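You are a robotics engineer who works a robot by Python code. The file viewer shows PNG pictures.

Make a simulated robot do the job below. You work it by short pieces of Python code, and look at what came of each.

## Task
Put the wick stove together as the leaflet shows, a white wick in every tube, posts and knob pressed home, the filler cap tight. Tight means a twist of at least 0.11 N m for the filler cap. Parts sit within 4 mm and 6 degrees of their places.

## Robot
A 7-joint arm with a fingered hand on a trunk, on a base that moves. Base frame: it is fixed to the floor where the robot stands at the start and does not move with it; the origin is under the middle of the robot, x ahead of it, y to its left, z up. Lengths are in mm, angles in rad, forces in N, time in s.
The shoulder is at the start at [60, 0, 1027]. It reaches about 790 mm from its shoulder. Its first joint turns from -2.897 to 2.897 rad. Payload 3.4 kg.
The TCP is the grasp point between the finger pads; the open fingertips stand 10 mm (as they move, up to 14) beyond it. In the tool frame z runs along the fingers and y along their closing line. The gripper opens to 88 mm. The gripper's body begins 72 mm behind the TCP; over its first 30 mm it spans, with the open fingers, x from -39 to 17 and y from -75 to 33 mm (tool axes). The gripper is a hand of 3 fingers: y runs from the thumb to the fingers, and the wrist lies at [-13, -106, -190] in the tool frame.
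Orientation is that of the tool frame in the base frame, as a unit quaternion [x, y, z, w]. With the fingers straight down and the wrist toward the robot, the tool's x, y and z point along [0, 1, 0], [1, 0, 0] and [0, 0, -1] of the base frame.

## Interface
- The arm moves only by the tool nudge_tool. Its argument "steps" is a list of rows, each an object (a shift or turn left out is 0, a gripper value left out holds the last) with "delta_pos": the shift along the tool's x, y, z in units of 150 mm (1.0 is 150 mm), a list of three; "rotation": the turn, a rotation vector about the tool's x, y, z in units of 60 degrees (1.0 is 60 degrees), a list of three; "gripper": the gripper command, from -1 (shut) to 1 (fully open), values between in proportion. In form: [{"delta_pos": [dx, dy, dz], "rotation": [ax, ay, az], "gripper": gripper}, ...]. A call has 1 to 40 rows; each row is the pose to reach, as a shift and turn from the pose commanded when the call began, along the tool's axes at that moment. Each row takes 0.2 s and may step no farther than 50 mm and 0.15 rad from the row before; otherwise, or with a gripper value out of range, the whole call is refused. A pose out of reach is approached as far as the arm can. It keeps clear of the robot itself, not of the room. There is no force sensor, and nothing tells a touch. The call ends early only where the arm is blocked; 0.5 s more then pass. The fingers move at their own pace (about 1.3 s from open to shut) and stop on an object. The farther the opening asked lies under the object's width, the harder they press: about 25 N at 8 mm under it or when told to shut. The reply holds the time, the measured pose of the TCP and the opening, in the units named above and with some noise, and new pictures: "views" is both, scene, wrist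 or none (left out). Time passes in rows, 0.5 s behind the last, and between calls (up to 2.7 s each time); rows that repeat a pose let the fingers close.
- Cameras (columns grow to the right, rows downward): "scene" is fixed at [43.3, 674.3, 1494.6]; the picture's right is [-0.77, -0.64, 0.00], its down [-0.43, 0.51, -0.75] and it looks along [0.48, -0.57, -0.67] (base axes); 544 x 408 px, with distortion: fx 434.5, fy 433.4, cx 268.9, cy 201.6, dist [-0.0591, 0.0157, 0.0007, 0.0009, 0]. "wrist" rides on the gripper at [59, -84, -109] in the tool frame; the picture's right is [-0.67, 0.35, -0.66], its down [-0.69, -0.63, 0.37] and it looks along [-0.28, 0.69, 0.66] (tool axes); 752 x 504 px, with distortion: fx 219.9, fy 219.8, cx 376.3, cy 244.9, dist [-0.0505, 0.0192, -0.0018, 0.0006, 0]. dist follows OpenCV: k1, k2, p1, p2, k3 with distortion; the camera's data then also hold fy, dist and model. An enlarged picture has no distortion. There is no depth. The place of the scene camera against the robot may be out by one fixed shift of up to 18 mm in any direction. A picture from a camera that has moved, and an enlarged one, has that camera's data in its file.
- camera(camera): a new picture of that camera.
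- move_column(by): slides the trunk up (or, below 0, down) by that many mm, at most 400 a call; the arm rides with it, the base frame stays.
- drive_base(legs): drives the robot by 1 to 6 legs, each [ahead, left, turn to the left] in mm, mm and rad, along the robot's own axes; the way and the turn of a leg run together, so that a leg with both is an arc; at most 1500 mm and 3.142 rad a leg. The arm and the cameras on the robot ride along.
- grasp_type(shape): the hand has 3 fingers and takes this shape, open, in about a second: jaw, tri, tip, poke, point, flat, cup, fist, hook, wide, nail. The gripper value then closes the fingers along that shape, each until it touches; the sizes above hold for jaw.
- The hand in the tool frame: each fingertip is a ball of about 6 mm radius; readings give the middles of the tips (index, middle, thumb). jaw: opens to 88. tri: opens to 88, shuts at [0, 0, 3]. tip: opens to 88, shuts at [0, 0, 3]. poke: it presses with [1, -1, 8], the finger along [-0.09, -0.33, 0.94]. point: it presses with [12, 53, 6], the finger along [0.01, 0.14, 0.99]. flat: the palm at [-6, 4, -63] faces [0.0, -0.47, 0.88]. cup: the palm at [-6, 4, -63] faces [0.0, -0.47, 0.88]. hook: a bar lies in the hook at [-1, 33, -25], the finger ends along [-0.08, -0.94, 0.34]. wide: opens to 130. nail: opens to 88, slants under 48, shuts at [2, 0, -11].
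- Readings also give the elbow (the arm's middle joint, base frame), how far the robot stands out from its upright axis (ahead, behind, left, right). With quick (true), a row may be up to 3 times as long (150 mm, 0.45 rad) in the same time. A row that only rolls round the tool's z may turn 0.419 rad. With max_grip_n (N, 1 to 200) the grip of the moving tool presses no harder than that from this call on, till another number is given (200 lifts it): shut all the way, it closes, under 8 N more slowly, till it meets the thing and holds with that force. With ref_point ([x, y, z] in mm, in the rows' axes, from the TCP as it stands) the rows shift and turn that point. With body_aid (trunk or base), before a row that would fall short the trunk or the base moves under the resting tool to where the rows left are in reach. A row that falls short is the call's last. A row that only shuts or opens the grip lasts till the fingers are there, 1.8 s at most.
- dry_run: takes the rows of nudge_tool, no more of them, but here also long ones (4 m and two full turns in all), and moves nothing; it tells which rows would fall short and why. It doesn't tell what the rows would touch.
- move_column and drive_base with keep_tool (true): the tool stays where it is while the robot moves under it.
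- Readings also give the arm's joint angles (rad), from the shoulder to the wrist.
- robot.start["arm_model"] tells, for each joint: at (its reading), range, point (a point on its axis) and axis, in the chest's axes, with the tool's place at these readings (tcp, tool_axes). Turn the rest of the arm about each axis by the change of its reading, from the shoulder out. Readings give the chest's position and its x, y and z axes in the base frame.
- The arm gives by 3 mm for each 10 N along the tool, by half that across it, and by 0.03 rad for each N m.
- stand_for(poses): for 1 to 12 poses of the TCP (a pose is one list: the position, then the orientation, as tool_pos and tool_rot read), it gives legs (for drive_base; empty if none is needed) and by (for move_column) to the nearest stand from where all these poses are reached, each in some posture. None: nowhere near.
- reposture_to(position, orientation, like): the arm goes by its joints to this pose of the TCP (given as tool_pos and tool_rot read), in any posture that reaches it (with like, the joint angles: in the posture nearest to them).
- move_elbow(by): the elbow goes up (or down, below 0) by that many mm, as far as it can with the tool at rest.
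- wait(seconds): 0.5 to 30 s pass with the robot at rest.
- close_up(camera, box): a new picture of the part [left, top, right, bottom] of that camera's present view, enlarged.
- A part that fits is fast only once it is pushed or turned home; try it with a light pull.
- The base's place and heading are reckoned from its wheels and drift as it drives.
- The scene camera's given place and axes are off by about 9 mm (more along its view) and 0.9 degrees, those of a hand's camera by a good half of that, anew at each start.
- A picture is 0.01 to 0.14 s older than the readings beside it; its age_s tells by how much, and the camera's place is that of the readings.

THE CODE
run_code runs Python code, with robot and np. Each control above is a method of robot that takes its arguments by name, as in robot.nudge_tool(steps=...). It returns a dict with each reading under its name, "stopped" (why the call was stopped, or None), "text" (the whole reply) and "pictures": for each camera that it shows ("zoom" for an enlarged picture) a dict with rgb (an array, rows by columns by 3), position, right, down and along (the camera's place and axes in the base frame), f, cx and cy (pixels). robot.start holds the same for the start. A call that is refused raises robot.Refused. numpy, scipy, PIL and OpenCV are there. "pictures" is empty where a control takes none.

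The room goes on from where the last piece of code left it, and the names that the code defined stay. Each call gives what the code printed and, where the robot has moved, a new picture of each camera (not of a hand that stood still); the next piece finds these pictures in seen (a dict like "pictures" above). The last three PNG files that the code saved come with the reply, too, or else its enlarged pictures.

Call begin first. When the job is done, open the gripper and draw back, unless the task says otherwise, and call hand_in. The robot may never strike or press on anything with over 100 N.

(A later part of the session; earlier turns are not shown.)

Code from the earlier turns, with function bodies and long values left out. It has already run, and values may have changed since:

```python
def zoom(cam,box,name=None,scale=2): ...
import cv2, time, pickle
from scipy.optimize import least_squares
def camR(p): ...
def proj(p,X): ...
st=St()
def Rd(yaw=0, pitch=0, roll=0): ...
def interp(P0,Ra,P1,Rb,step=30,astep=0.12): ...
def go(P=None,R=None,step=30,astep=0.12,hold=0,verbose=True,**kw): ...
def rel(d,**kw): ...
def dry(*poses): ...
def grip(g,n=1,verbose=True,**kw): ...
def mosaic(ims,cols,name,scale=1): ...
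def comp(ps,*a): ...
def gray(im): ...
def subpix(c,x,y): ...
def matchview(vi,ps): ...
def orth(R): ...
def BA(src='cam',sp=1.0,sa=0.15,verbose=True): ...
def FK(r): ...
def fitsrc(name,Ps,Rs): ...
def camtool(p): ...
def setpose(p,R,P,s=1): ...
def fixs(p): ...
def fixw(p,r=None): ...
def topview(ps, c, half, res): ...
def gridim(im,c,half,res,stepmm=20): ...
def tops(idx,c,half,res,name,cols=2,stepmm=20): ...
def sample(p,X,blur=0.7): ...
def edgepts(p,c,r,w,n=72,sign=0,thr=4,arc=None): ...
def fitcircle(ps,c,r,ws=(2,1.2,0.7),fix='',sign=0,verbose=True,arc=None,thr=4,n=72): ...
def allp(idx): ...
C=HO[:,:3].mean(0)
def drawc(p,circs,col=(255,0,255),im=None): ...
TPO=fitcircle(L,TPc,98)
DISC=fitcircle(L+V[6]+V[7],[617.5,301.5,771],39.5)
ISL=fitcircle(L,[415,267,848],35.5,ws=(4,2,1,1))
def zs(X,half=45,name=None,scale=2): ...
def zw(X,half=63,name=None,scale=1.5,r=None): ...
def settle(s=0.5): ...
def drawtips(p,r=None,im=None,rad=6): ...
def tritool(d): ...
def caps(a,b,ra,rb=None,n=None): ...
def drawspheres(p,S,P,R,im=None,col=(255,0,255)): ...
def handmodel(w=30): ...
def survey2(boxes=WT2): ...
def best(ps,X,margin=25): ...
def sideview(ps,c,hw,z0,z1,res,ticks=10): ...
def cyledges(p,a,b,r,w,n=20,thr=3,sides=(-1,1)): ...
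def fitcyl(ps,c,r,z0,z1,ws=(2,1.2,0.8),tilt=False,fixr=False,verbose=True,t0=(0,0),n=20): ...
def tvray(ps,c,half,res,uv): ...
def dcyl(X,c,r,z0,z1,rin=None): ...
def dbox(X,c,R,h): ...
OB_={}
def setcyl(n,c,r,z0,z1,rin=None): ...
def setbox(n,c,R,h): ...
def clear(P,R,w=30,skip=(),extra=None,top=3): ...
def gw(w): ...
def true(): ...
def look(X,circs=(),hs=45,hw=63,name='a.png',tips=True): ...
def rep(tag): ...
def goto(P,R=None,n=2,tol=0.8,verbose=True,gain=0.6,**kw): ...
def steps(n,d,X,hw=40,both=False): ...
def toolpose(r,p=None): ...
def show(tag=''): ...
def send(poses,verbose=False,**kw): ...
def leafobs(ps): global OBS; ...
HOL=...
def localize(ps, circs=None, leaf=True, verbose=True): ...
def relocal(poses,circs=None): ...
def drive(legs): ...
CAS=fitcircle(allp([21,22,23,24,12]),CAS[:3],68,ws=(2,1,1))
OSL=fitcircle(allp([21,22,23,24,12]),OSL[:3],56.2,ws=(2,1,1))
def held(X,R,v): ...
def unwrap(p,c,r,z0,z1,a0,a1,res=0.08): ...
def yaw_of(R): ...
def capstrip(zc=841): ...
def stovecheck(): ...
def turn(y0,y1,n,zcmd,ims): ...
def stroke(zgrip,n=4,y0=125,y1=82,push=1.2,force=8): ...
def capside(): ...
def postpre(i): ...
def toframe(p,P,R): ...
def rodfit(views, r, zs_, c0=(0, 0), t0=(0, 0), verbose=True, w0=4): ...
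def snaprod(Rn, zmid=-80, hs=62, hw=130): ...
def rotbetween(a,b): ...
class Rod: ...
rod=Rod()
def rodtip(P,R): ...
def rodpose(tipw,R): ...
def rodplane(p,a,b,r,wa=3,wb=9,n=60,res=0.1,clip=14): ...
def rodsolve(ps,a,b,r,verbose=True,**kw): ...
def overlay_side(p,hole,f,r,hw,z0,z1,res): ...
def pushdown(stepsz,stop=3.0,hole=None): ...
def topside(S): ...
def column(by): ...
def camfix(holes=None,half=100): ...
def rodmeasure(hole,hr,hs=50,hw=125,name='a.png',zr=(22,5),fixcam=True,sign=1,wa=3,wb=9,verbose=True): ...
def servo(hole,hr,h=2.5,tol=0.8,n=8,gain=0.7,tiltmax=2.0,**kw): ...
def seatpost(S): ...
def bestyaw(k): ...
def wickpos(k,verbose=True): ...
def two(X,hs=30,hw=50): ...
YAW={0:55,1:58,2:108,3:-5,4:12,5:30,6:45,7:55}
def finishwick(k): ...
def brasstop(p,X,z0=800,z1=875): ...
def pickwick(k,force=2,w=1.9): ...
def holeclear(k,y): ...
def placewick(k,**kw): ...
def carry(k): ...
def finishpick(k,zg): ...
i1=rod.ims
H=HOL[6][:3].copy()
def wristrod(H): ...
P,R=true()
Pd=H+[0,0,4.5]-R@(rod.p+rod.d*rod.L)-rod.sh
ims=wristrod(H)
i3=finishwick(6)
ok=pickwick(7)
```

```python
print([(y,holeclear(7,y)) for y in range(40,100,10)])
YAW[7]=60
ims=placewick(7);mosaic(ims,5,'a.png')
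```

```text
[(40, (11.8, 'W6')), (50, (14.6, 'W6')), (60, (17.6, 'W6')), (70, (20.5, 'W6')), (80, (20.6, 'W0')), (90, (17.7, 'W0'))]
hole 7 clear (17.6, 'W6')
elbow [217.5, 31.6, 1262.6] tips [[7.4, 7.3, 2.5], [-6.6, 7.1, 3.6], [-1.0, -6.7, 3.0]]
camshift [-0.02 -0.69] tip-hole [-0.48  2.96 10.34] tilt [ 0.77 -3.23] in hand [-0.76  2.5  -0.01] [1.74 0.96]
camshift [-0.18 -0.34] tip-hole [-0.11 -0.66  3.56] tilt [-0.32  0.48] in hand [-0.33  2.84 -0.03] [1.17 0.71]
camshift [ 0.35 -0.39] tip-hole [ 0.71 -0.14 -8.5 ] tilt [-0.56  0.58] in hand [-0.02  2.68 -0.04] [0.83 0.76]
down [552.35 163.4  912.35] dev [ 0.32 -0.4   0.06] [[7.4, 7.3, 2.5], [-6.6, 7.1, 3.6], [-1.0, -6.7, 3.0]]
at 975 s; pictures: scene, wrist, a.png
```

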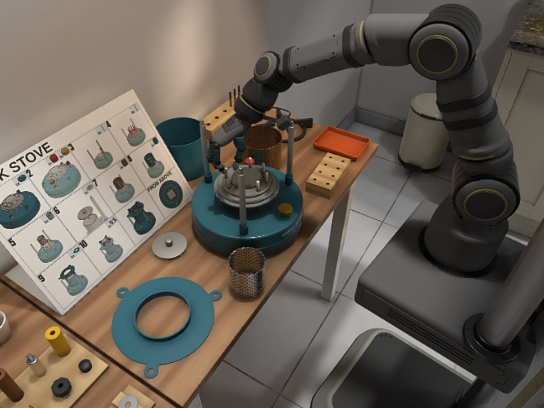

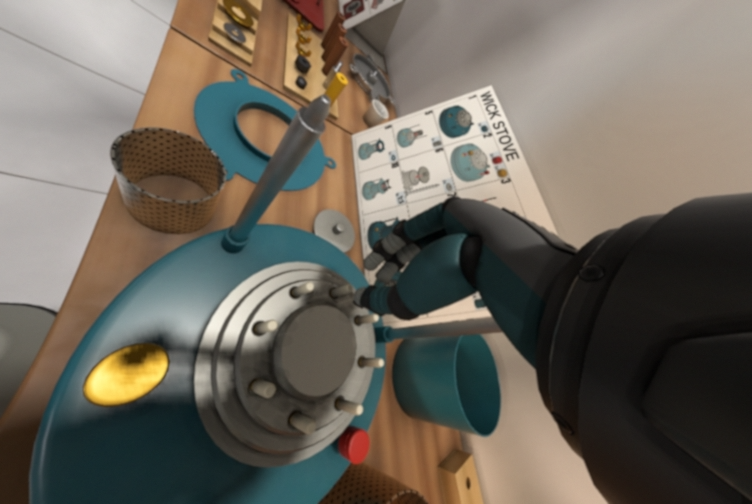

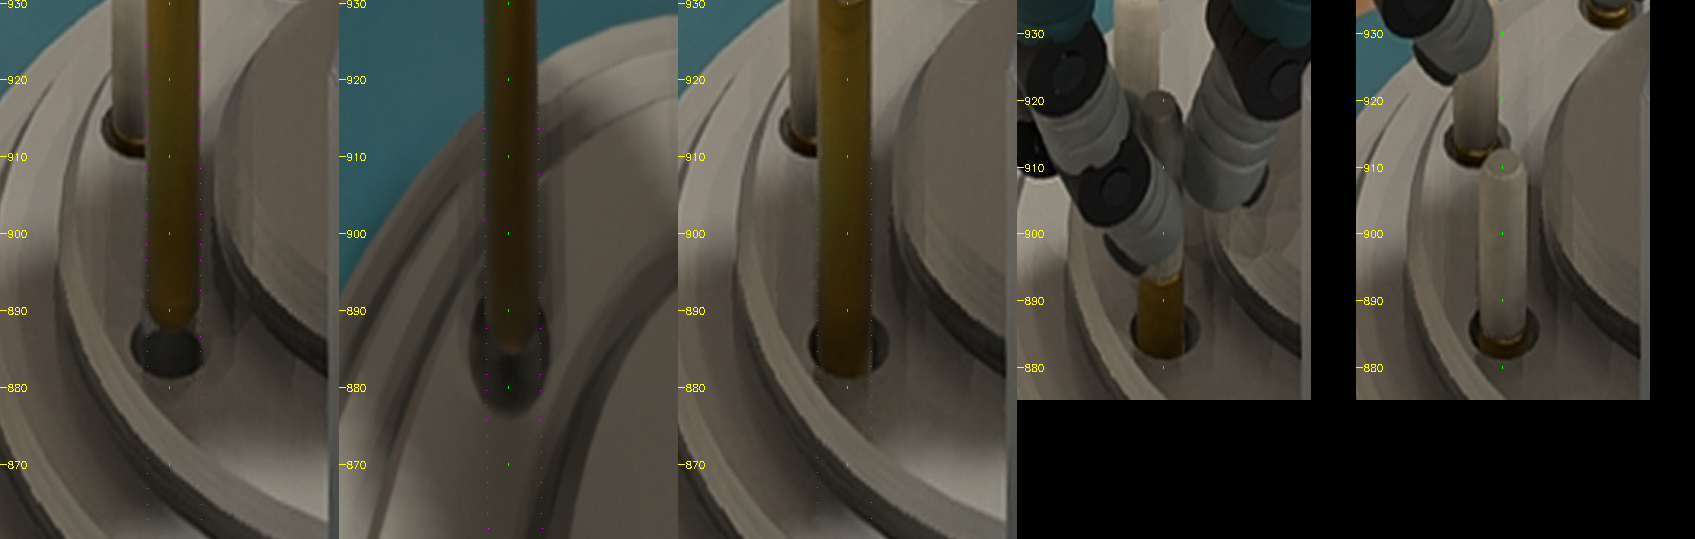

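```python
go([st.P[0],st.P[1],1050],step=25,verbose=False)
go([560,120,1060],Rd(20),verbose=False);settle()
a=zs([C[0],C[1],890],45);b=zw([C[0],C[1],890],90)
ims=[]
for p in (a,b):
    ims.append(drawc(p,[np.array([*h[:2],910.5,2.5]) for h in HOL],(0,255,0)))
mosaic(ims,2,'a.png',1.2)
z=[zoom('scene',bx) for bx in ([20,140,110,208],[70,130,160,198],[20,200,110,268],[90,170,180,238],[40,245,130,313],[125,160,215,228])]
mosaic(z,3,'b.png',1.1)
```

```text
at 979 s; pictures: scene, wrist, a.png, b.png
```

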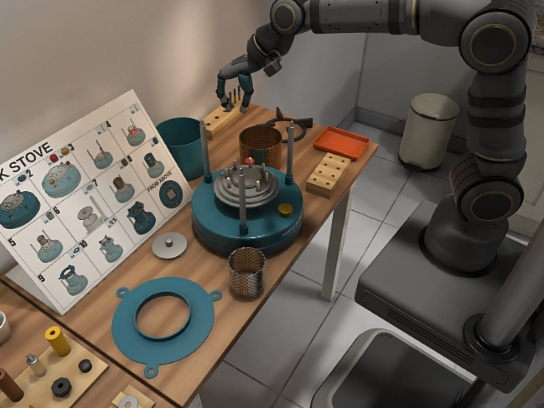

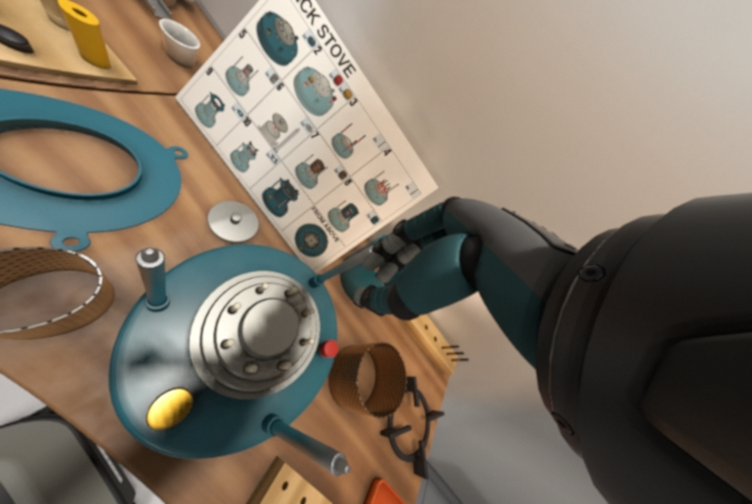

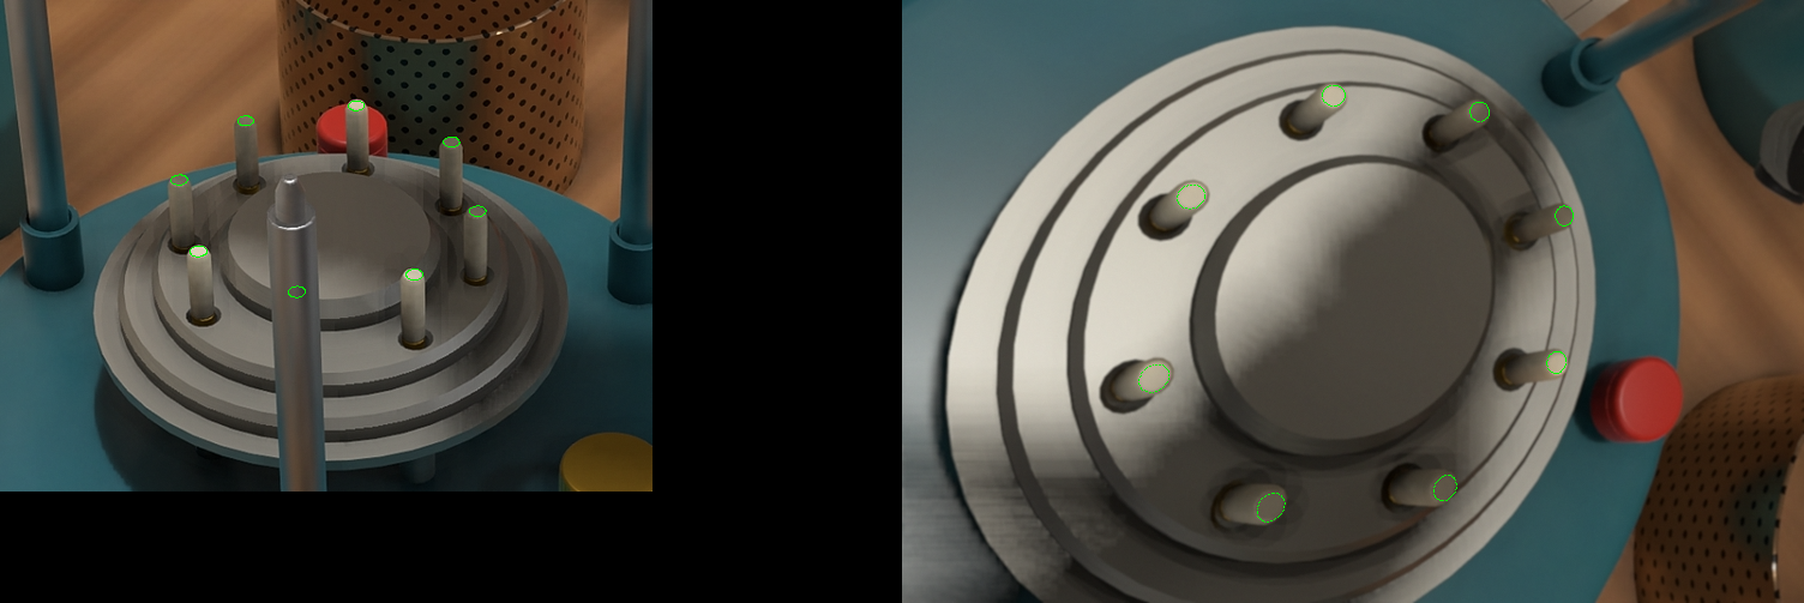

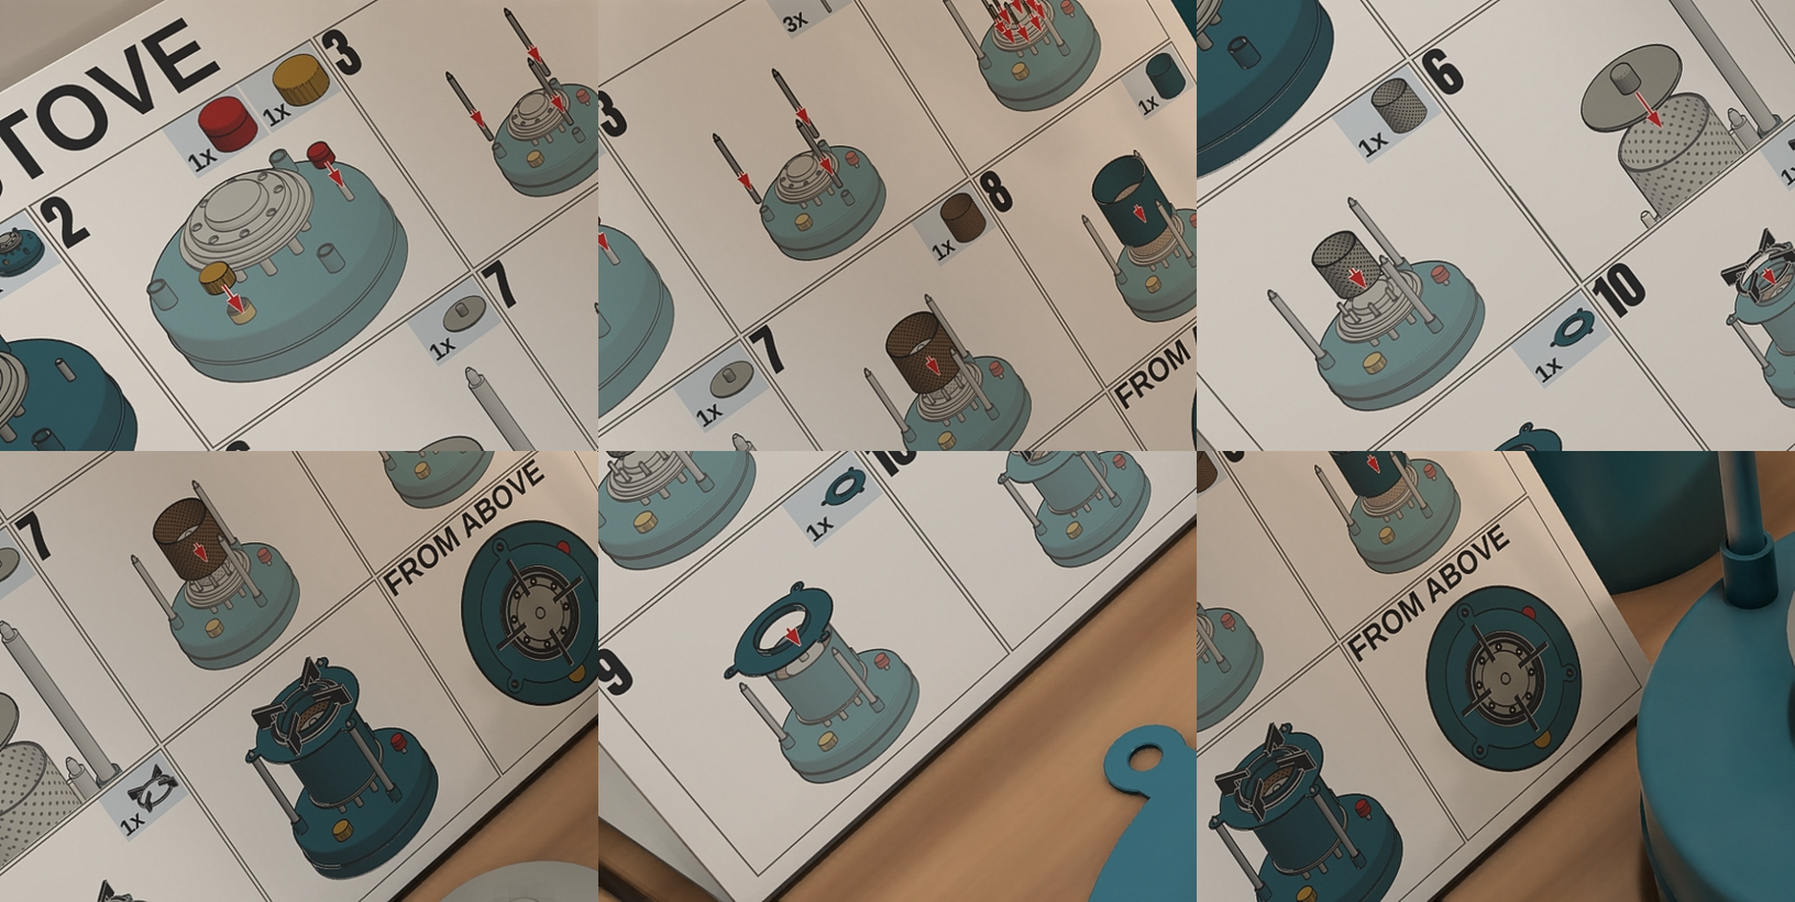

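```python
print(ISL,DISC,OSL,CAS,TPO,list(OB_))
for y in range(-30,120,15):
    print(y,[clear([ISL[0],ISL[1],z],Rd(y),88,skip=('isl',),top=1)[0] for z in (820,850,900,950)],dry(([ISL[0],ISL[1],1045],Rd(y)),([ISL[0],ISL[1],820],Rd(y))).split('\n')[0][:90])
```

```text
[414.61 266.2  834.92  35.45] [618.24 301.88 769.34  39.37] [660.62 -68.85 849.49  57.32] [816.66  76.25 877.08  67.86] [487.32 434.34 763.08  99.61] ['table', 'wall', 'tank', 'burner', 'burner2', 'burner3', 'boss', 'sock0', 'sock1', 'sock2', 'neck', 'spindle', 'osl', 'isl', 'cas', 'disc', 'disck', 'top', 'collar', 'wblock', 'pblock', 'trivet', 'tray', 'leaflet', 'P0', 'P1', 'P2', 'W0', 'W1', 'W2', 'W3', 'W4', 'W5', 'W6', 'W7']
-30 [(-5.5, 'tank'), (5.2, 'sock1'), (7.3, 'P1'), (7.3, 'P1')] every row is in reach
-15 [(2.7, 'tank'), (17.8, 'sock1'), (19.6, 'P1'), (19.6, 'P1')] every row is in reach
0 [(15.4, 'tank'), (27.2, 'tank'), (33.3, 'P1'), (33.3, 'P1')] every row is in reach
15 [(30.2, 'tank'), (37.6, 'tank'), (45.3, 'P1'), (46.0, 'P1')] every row is in reach
30 [(45.2, 'tank'), (48.9, 'P1'), (48.9, 'P1'), (51.5, 'P1')] every row is in reach
45 [(44.9, 'P1'), (44.9, 'P1'), (48.4, 'P1'), (54.6, 'P1')] every row is in reach
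60 [(29.9, 'P1'), (29.9, 'P1'), (34.3, 'P1'), (54.1, 'P1')] every row is in reach
75 [(15.9, 'P1'), (15.9, 'P1'), (18.9, 'P1'), (50.7, 'P1')] every row is in reach
90 [(1.1, 'P1'), (1.1, 'P1'), (4.7, 'P1'), (42.3, 'P1')] every row is in reach
105 [(-18.2, 'P1'), (-17.8, 'P1'), (-7.2, 'P1'), (31.4, 'P1')] every row is in reach
at 979 s; pictures: scene, wrist
```

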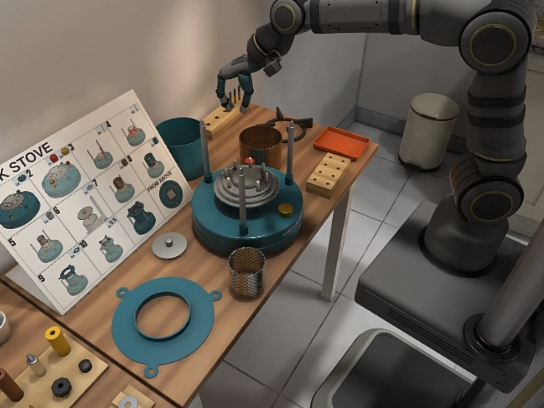

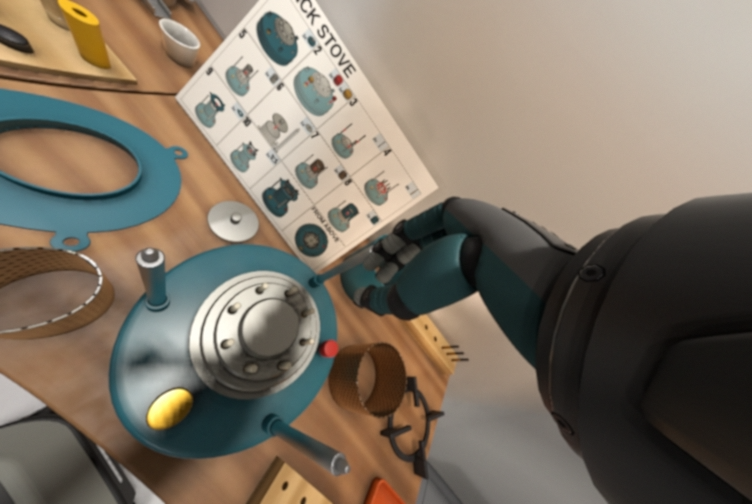

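```python
R=Rd(38)
send([(p,r_,1.0) for p,r_ in interp(st.P,st.R,np.array([ISL[0],ISL[1],1060])-st.off,R,30)])
goto([ISL[0],ISL[1],865],R,step=25)
print(st.r['fingertips'])
a=zs([ISL[0],ISL[1],850],50);b=zw([ISL[0],ISL[1],825],110)
xa=fitcyl([a,b],ISL[:2],36.3,770,825,ws=(3,1.5,0.8))
mosaic([drawtips(p,im=drawc(p,[np.array([*xa[:2],835,xa[2]]),np.array([*xa[:2],760,xa[2]])],(0,255,0))) for p in (a,b)],2,'a.png',1.2)
```

```text
at [414.35 266.35 865.17] miss [-0.26  0.15  0.17] off [2.66 4.38 1.21] aerr [ 0.49 -0.46 -0.48] w 83.2
[[7.0, 50.8, 2.1], [-6.7, 50.1, 2.9], [0.6, -49.6, 0.7]]
cyl [413.48 267.03  34.98] tilt deg [0. 0.] zc 797.5 n [32 27] med 0.26
at 984 s; pictures: scene, wrist, a.png
```

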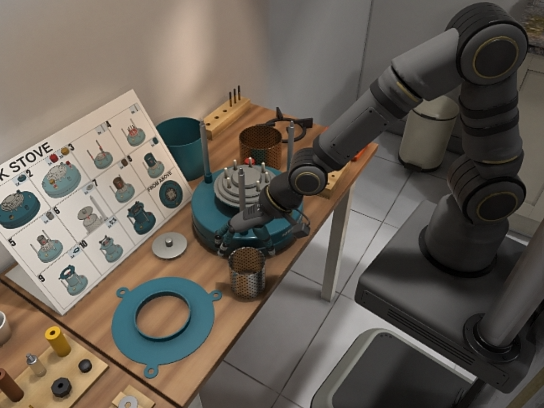

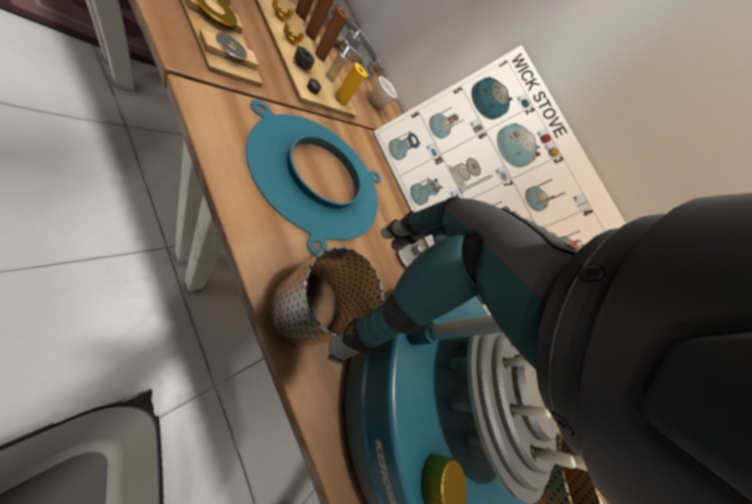

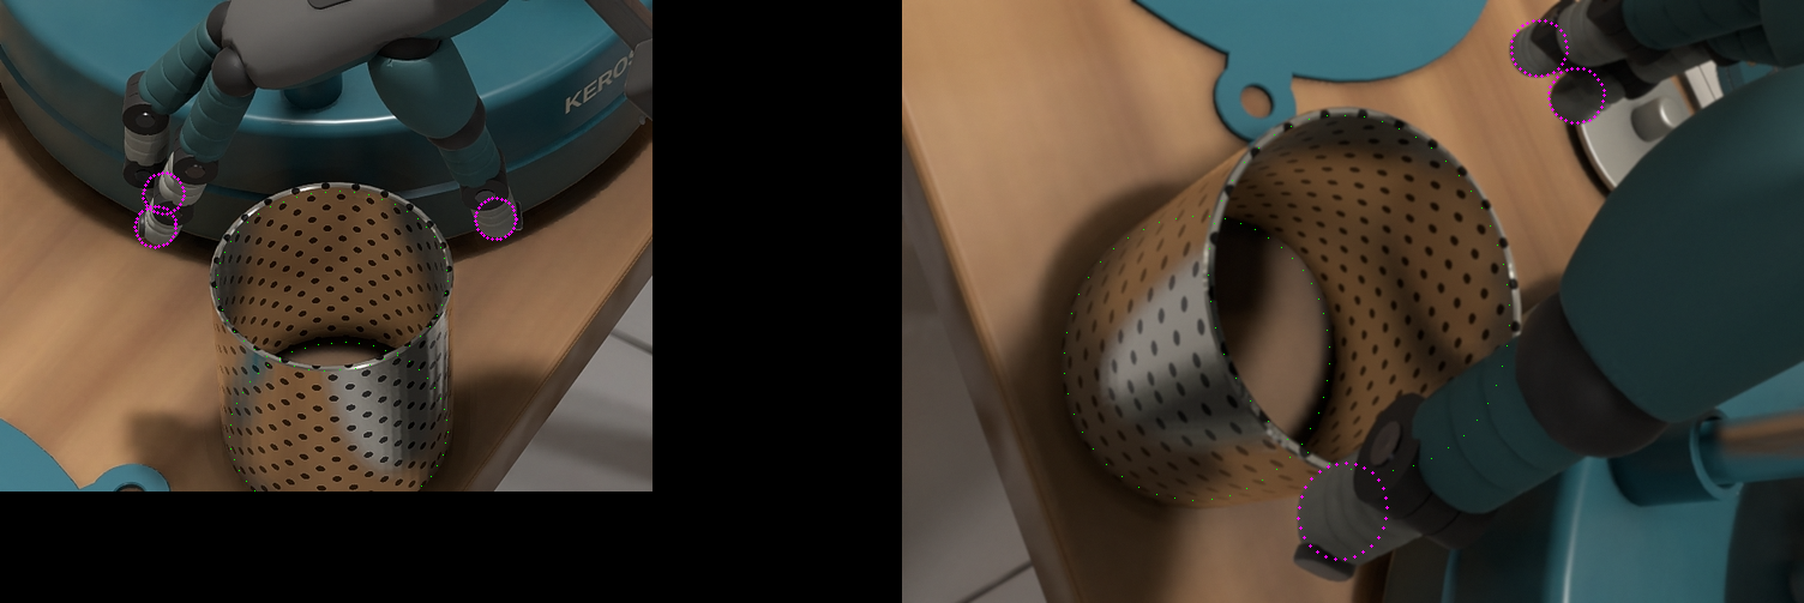

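```python
def drawr(p,circs,col=(0,255,0),im=None,n=120,R=None):
    im=p['rgb'].copy() if im is None else im
    for x in circs:
        th=np.linspace(0,2*np.pi,n,endpoint=False);D=np.stack([x[3]*np.cos(th),x[3]*np.sin(th),0*th],1)
        if R is not None: D=D@R.T
        uv=proj(p,np.array(x[:3])+D)
        for u in uv:
            if abs(u).max()<5000: cv2.circle(im,(int(round(u[0])),int(round(u[1]))),0,col,-1)
    return im
print(fitcircle([a],ISL[:3],36.3,ws=(1.5,1),fix='z'),fitcircle([b],ISL[:3],36.3,ws=(1.5,1),fix='z'))
i0=[drawr(p,[[*ISL[:3],36.3],[*ISL[:2],760,36.3]]) for p in (a,b)]
mosaic(i0,2,'b.png',1.2)
goto([ISL[0],ISL[1],826],R,step=8)
a=zs([ISL[0],ISL[1],830],50);b=zw([ISL[0],ISL[1],815],120)
mosaic([drawr(p,[[*ISL[:3],36.3]]) for p in (a,b)],2,'a.png',1.2)
```

```text
circle [415.1  265.36 834.92  36.74] n 59 med 0.13
circle [415.46 266.5  834.92  35.98] n 52 med 0.33
[415.1  265.36 834.92  36.74] [415.46 266.5  834.92  35.98]
at [414.47 266.44 825.63] miss [-0.14  0.24 -0.37] off [2.9  4.68 1.22] aerr [ 0.4  -0.44  0.01] w 83.2
at 987 s; pictures: scene, wrist, b.png, a.png
```

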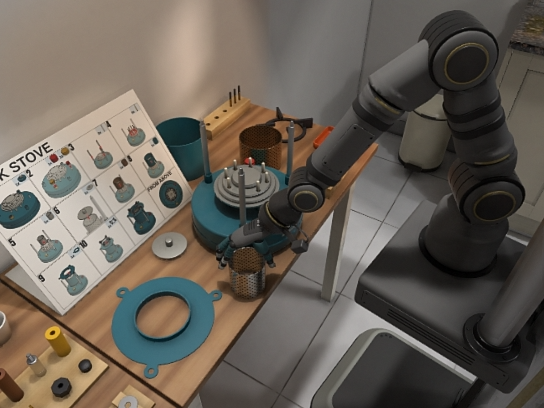

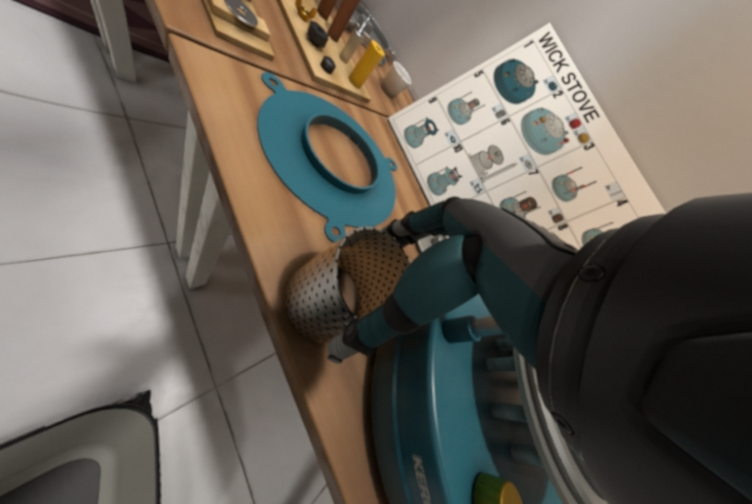

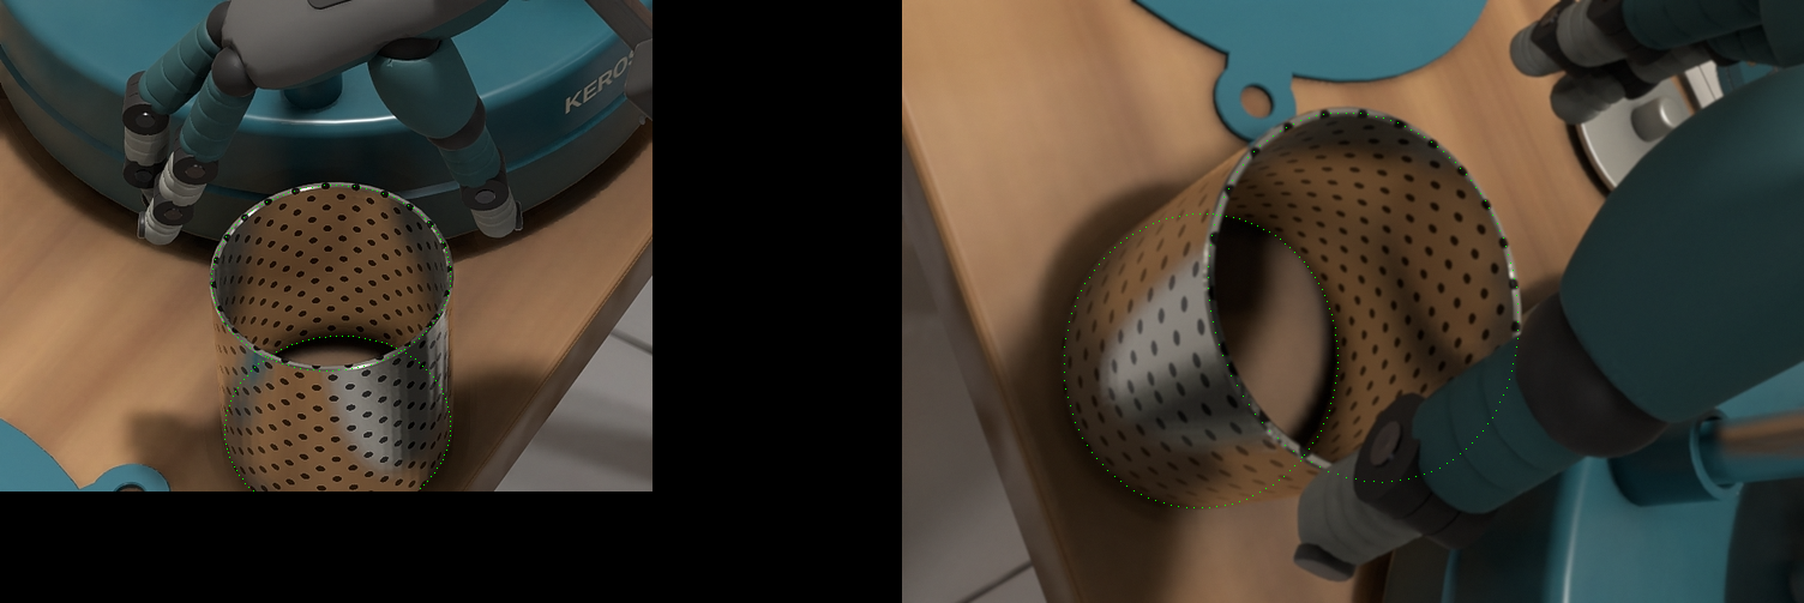

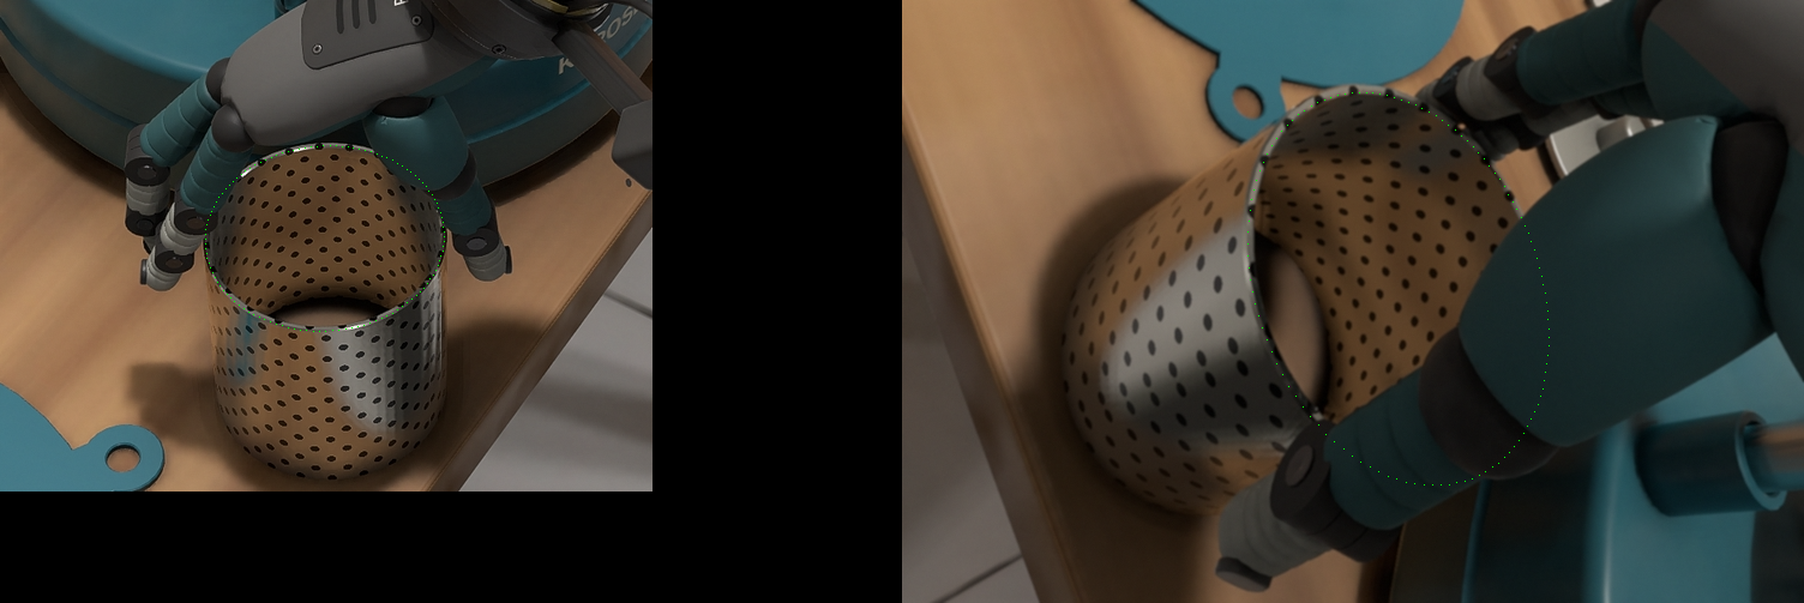

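```python
goto([ISL[0]+0.4,ISL[1],827.5],R,step=8)
grip(gw(60),max_grip_n=8,verbose=False);settle();print(st.r['fingertips'],st.r['width'],true()[0])
Pg,Rg=true()
i1=two([ISL[0],ISL[1],815],50,120)
rel([0,0,15],step=5,verbose=False);settle(1);print(st.r['fingertips'],st.r['width'],true()[0])
P,R_=true();dz=P[2]-Pg[2];c=ISL[:2]+(P-Pg)[:2]
a=zs([ISL[0],ISL[1],825],55);b=zw([ISL[0],ISL[1],825],120)
mosaic([drawr(p,[[*c,835+dz,36.5],[*c,760+dz,36.5]]) for p in (a,b)],2,'a.png',1.2);mosaic(i1,2,'b.png',1.2)
```

```text
at [415.28 265.73 827.28] miss [ 0.27 -0.47 -0.22] off [2.96 4.97 1.44] aerr [ 0.32 -0.37 -0.  ] w 83.2
[[6.6, 41.5, 3.5], [-6.5, 40.4, 2.1], [-0.5, -41.4, 2.2]] 70.4 [415.5  265.78 827.43]
[[6.6, 41.5, 3.5], [-6.5, 41.2, 4.1], [-0.5, -40.4, 2.5]] 70.9 [414.79 264.42 842.11]
at 992 s; pictures: scene, wrist, a.png, b.png
```

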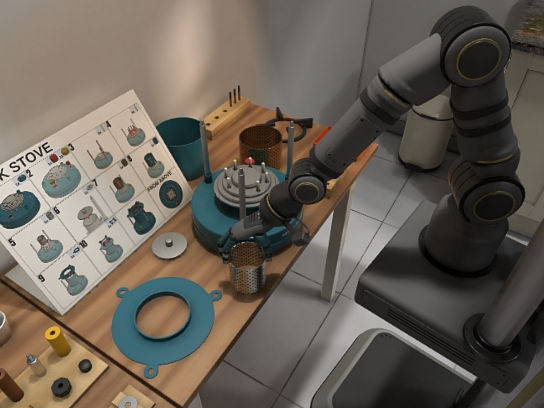

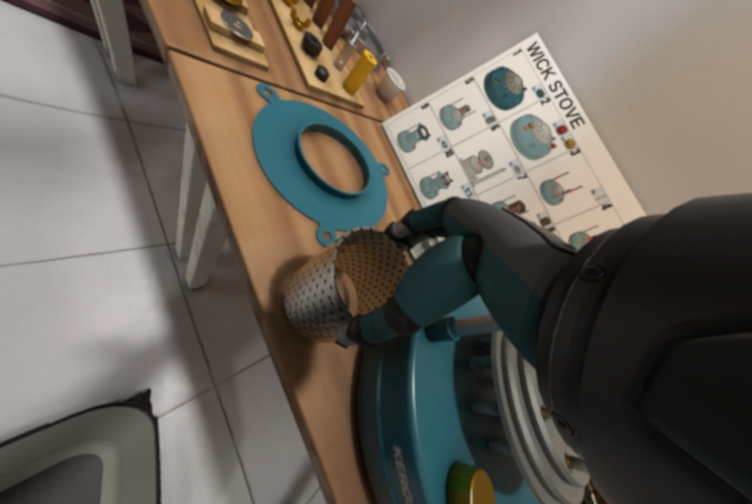

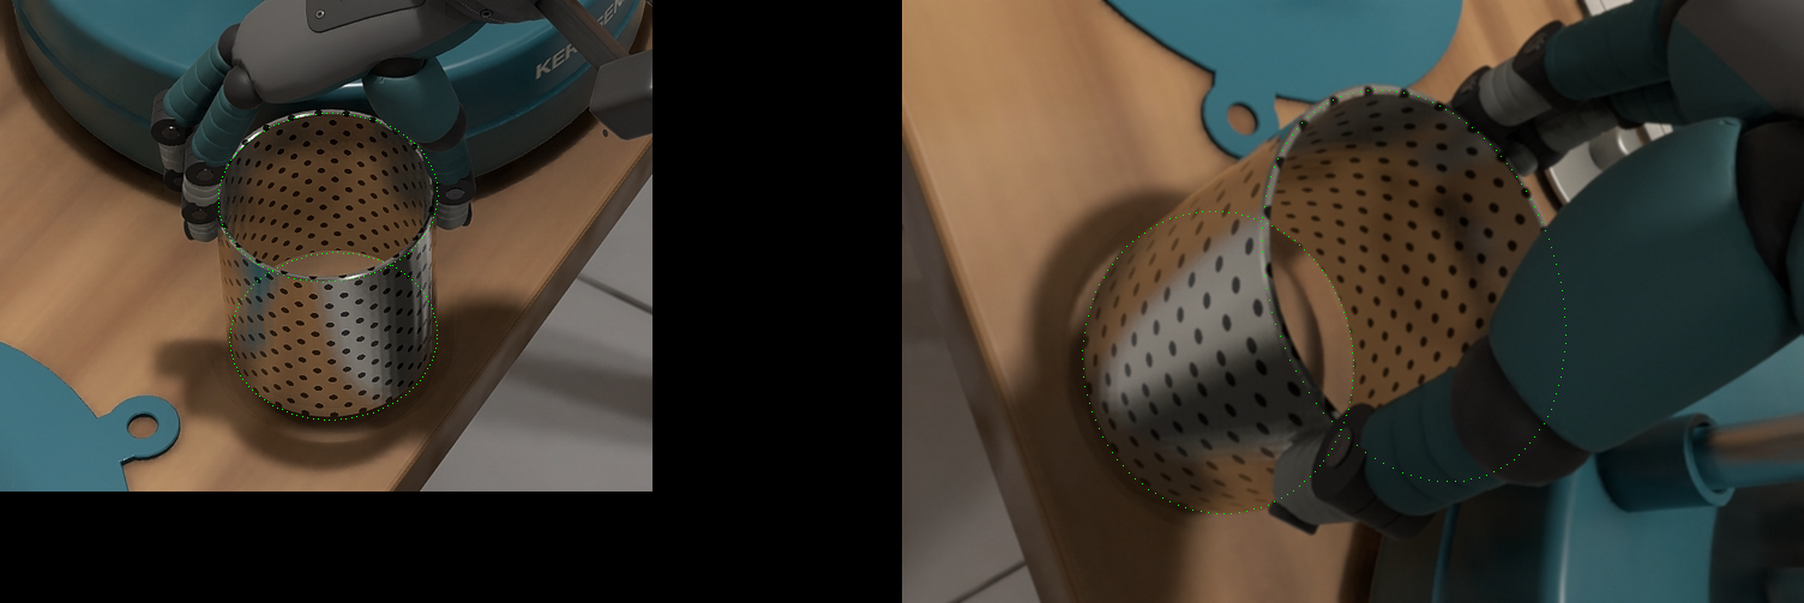

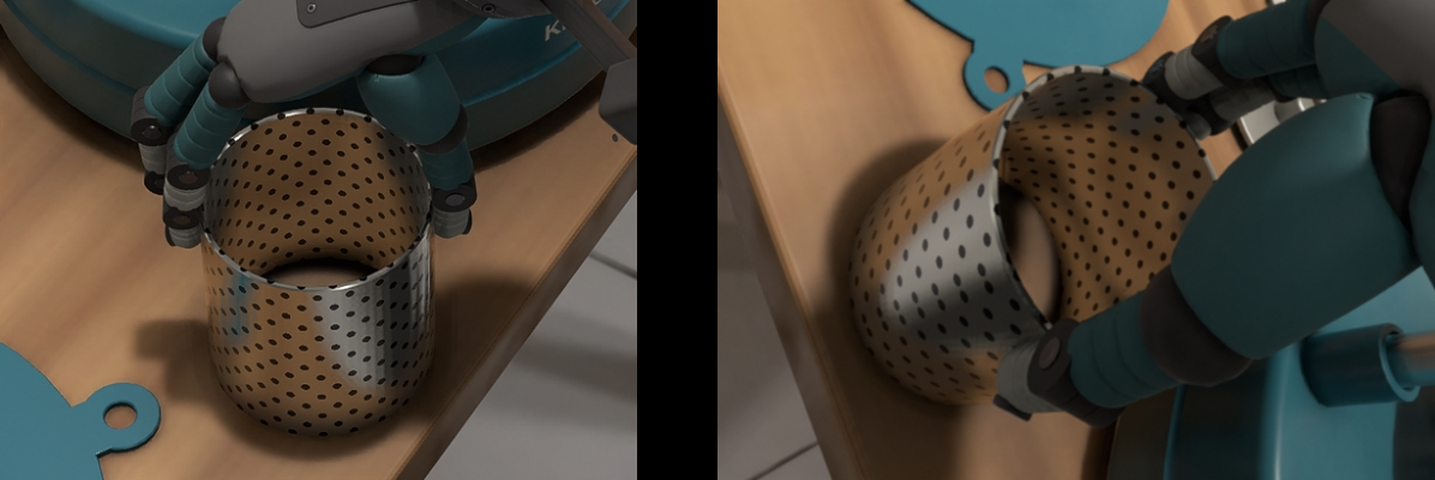

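```python
class Part: pass
pt=Part();pt.top=Rg.T@(np.array([ISL[0]+0.4,ISL[1],835])-Pg);pt.bot=Rg.T@(np.array([ISL[0]+0.4,ISL[1],760])-Pg)+[0,0.7,0];pt.r=36.6
def partpose(X,R): return np.array(X,float)-R@pt.bot
def partshow(hs=55,hw=120,extra=(),name='a.png',zc=None):
    P,R=true();t=P+R@pt.top;bo=P+R@pt.bot;X=(t+bo)/2 if zc is None else np.array([*bo[:2],zc])
    a=zs(X,hs);b=zw(X,hw);ax=(t-bo)/np.linalg.norm(t-bo);Rr=rotbetween(np.array([0,0,1.]),ax)
    print('bottom',bo,'rel C',bo[:2]-C[:2],'tilt',np.degrees(ax[:2]),'dev',P-st.P)
    ims=[drawr(p,extra,(255,0,255),im=drawr(p,[[*t,pt.r],[*bo,pt.r]],R=Rr),n=60) for p in (a,b)]
    if name: mosaic(ims,2,name,1.2)
    return a,b
R=Rd(38);P1=np.array([st.P[0],st.P[1],1095]);Pt=partpose([C[0],C[1],917],R)
print(dry((P1,R),([Pt[0],Pt[1],1095],R),(Pt-[0,0,35],R)).split('\n')[0])
send(interp(st.P,st.R,P1,R,22)+interp(P1,R,np.array([Pt[0],Pt[1],1095])-st.off,R,22))
goto(Pt,R,step=18)
a,b=partshow(extra=[[C[0],C[1],895.3,31],[C[0],C[1],885.3,34.3]],zc=925)
```

```text
every row is in reach
at [542.06 118.83 984.87] miss [-0.52 -1.11  0.44] off [2.22 3.46 1.63] aerr [ 0.34 -0.42 -0.06] w 70.3
bottom [542.1  119.61 917.44] rel C [-0.03 -0.7 ] tilt [-0.4  -0.27] dev [1.49 1.95 1.83]
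at 999 s; pictures: scene, wrist, a.png
```

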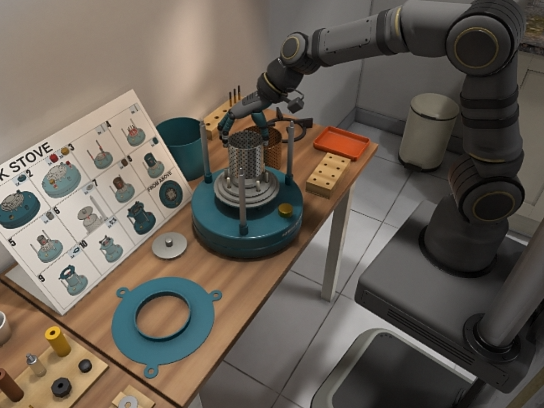

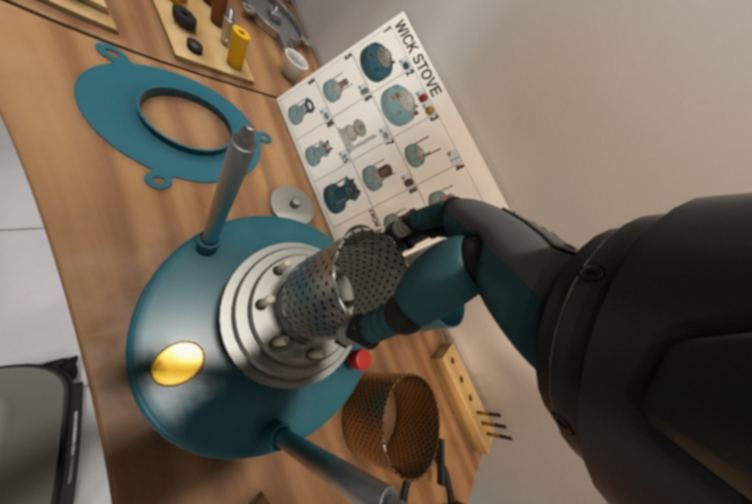

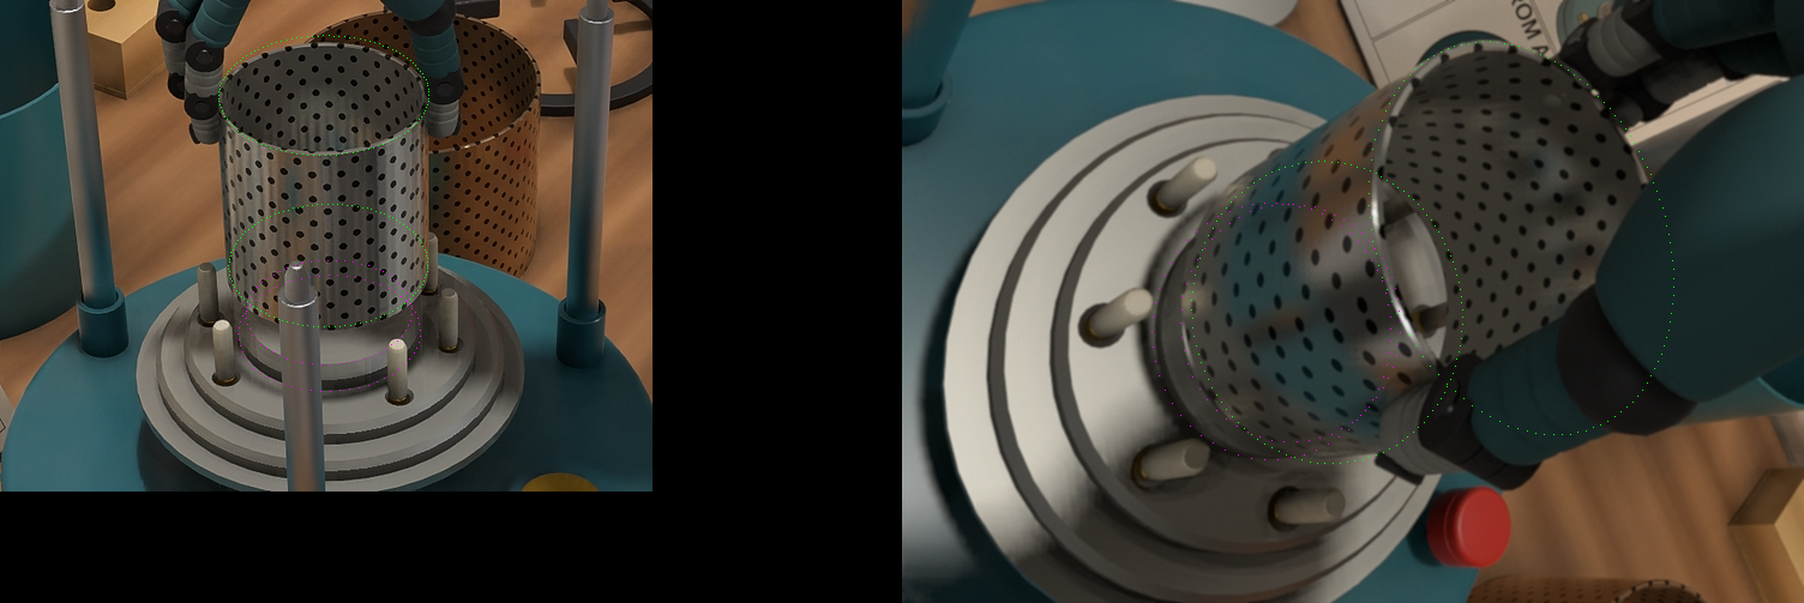

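```python
from scipy.ndimage import map_coordinates,gaussian_filter
def ringpts(c,r,ax,th):
    Rr=rotbetween(np.array([0,0,1.]),np.array(ax)/np.linalg.norm(ax))
    return np.array(c)+np.stack([r*np.cos(th),r*np.sin(th),0*th],1)@Rr.T
def tubemodel(x,h):
    ax=np.array([x[3],x[4],1.]);ax/=np.linalg.norm(ax);return x[:3],x[:3]+ax*h,ax
def imedges(p,X,w,mode,thr=2.0,sig=1.0):
    # X ordered points along a curve; returns edge pixels and normals
    uv=proj(p,X);t=np.gradient(uv,axis=0);t/=np.linalg.norm(t,axis=1)[:,None];n=np.stack([t[:,1],-t[:,0]],1)
    if '_s' not in p: p['_s']=gaussian_filter(p['rgb'].astype(float),(sig,sig,0))
    I=p['_s'];s=np.linspace(-w,w,int(4*w)+1);Q=uv[:,None]+n[:,None]*s[None,:,None]
    v=np.stack([map_coordinates(I[...,k],[Q[...,1],Q[...,0]],order=1,mode='nearest') for k in range(3)],-1)
    if mode=='ridge': m=-np.gradient(np.gradient(v.mean(-1),axis=1),axis=1)*4*3
    else: m=np.linalg.norm(np.gradient(v,axis=1),axis=2)*2
    k=m.argmax(1);ok=(k>0)&(k<len(s)-1)&(m.max(1)>thr)&(uv[:,0]>w)&(uv[:,1]>w)&(uv[:,0]<I.shape[1]-w)&(uv[:,1]<I.shape[0]-w)
    return uv+n*s[k][:,None],n,ok
def fittube(ps,x0,h,rtop,rout,ws=(10,6,4,3),top=True,bot=True,topmode='ridge',prior=(4,4,3,0.06,0.06),rin=None):
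    x=np.array(x0,float)
    for w in ws:
        obs=[]
        bo,tp,ax=tubemodel(x,h)
        for p in ps:
            d=p['position']-bo;az=np.arctan2(d[1],d[0]);sc=np.linalg.norm(d)/p['f']
            if top:
                th=np.linspace(0,2*np.pi,140);q,n,ok=imedges(p,ringpts(tp,rtop,ax,th),w,topmode);obs.append((p,1,rtop,th[ok],q[ok],n[ok],sc))
            if bot:
                lim=np.arccos(min(rout/np.hypot(*d[:2]),1))*0.95
                th=az+np.linspace(-lim,lim,70);q,n,ok=imedges(p,ringpts(bo,rout,ax,th),w,'edge');obs.append((p,0,rout,th[ok],q[ok],n[ok],sc))
        def f(x,split=False):
            bo,tp,ax=tubemodel(x,h)
            e=[((proj(p,ringpts(tp if k else bo,r,ax,th))-q)*n).sum(1)*sc/0.25 for p,k,r,th,q,n,sc in obs if len(th)]
            if split: return e
            return np.concatenate(e+[(x-x0)/prior])
        x=least_squares(f,x,loss='cauchy').x
    print('tube',x[:3],'rel C',x[:2]-C[:2],'tilt',np.degrees(x[3:]),'med',[(len(e),round(float(np.median(abs(e))*0.25),2)) for e in f(x,True)])
    return x
def tubeshow(ps,x,h,r,extra=(),name='a.png'):
    bo,tp,ax=tubemodel(x,h);Rr=rotbetween(np.array([0,0,1.]),ax)
    ims=[drawr(p,extra,(255,0,255),im=drawr(p,[[*tp,r],[*bo,r]],R=Rr),n=60) for p in ps]
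    if name: mosaic(ims,2,name,1.2)
    return ims
def partmeasure(hs,hw,h,rtop,extra=(),name='a.png',**kw):
    P,R=true();t=P+R@pt.top;bo=P+R@pt.bot;X=(t+bo)/2;ax=(t-bo)/np.linalg.norm(t-bo)
    a=zs(X,hs);b=zw(X,hw)
    x=fittube([a,b],np.array([*bo,ax[0]/ax[2],ax[1]/ax[2]]),h,rtop,pt.r,**kw)
    bo,tp,ax=tubemodel(x,h);pt.top=R.T@(tp-P);pt.bot=R.T@(bo-P);print('in hand top',pt.top,'bot',pt.bot)
    tubeshow([a,b],x,h,pt.r,extra,name);partmeasure.ps=(a,b)
    return x
BOSS=[[C[0],C[1],895.3,31],[C[0],C[1],885.3,34.3]]
x=partmeasure(45,100,75,35.7,BOSS)
```

```text
tube [540.35 122.15 916.47] rel C [-1.78  1.84] tilt [ 0.97 -1.57] med [(140, 0.37), (55, 0.21), (75, 0.4), (64, 0.15)]
in hand top [ 1.27  0.49 -6.56] bot [ 3.65  0.05 68.4 ]
at 999 s; pictures: a.png
```

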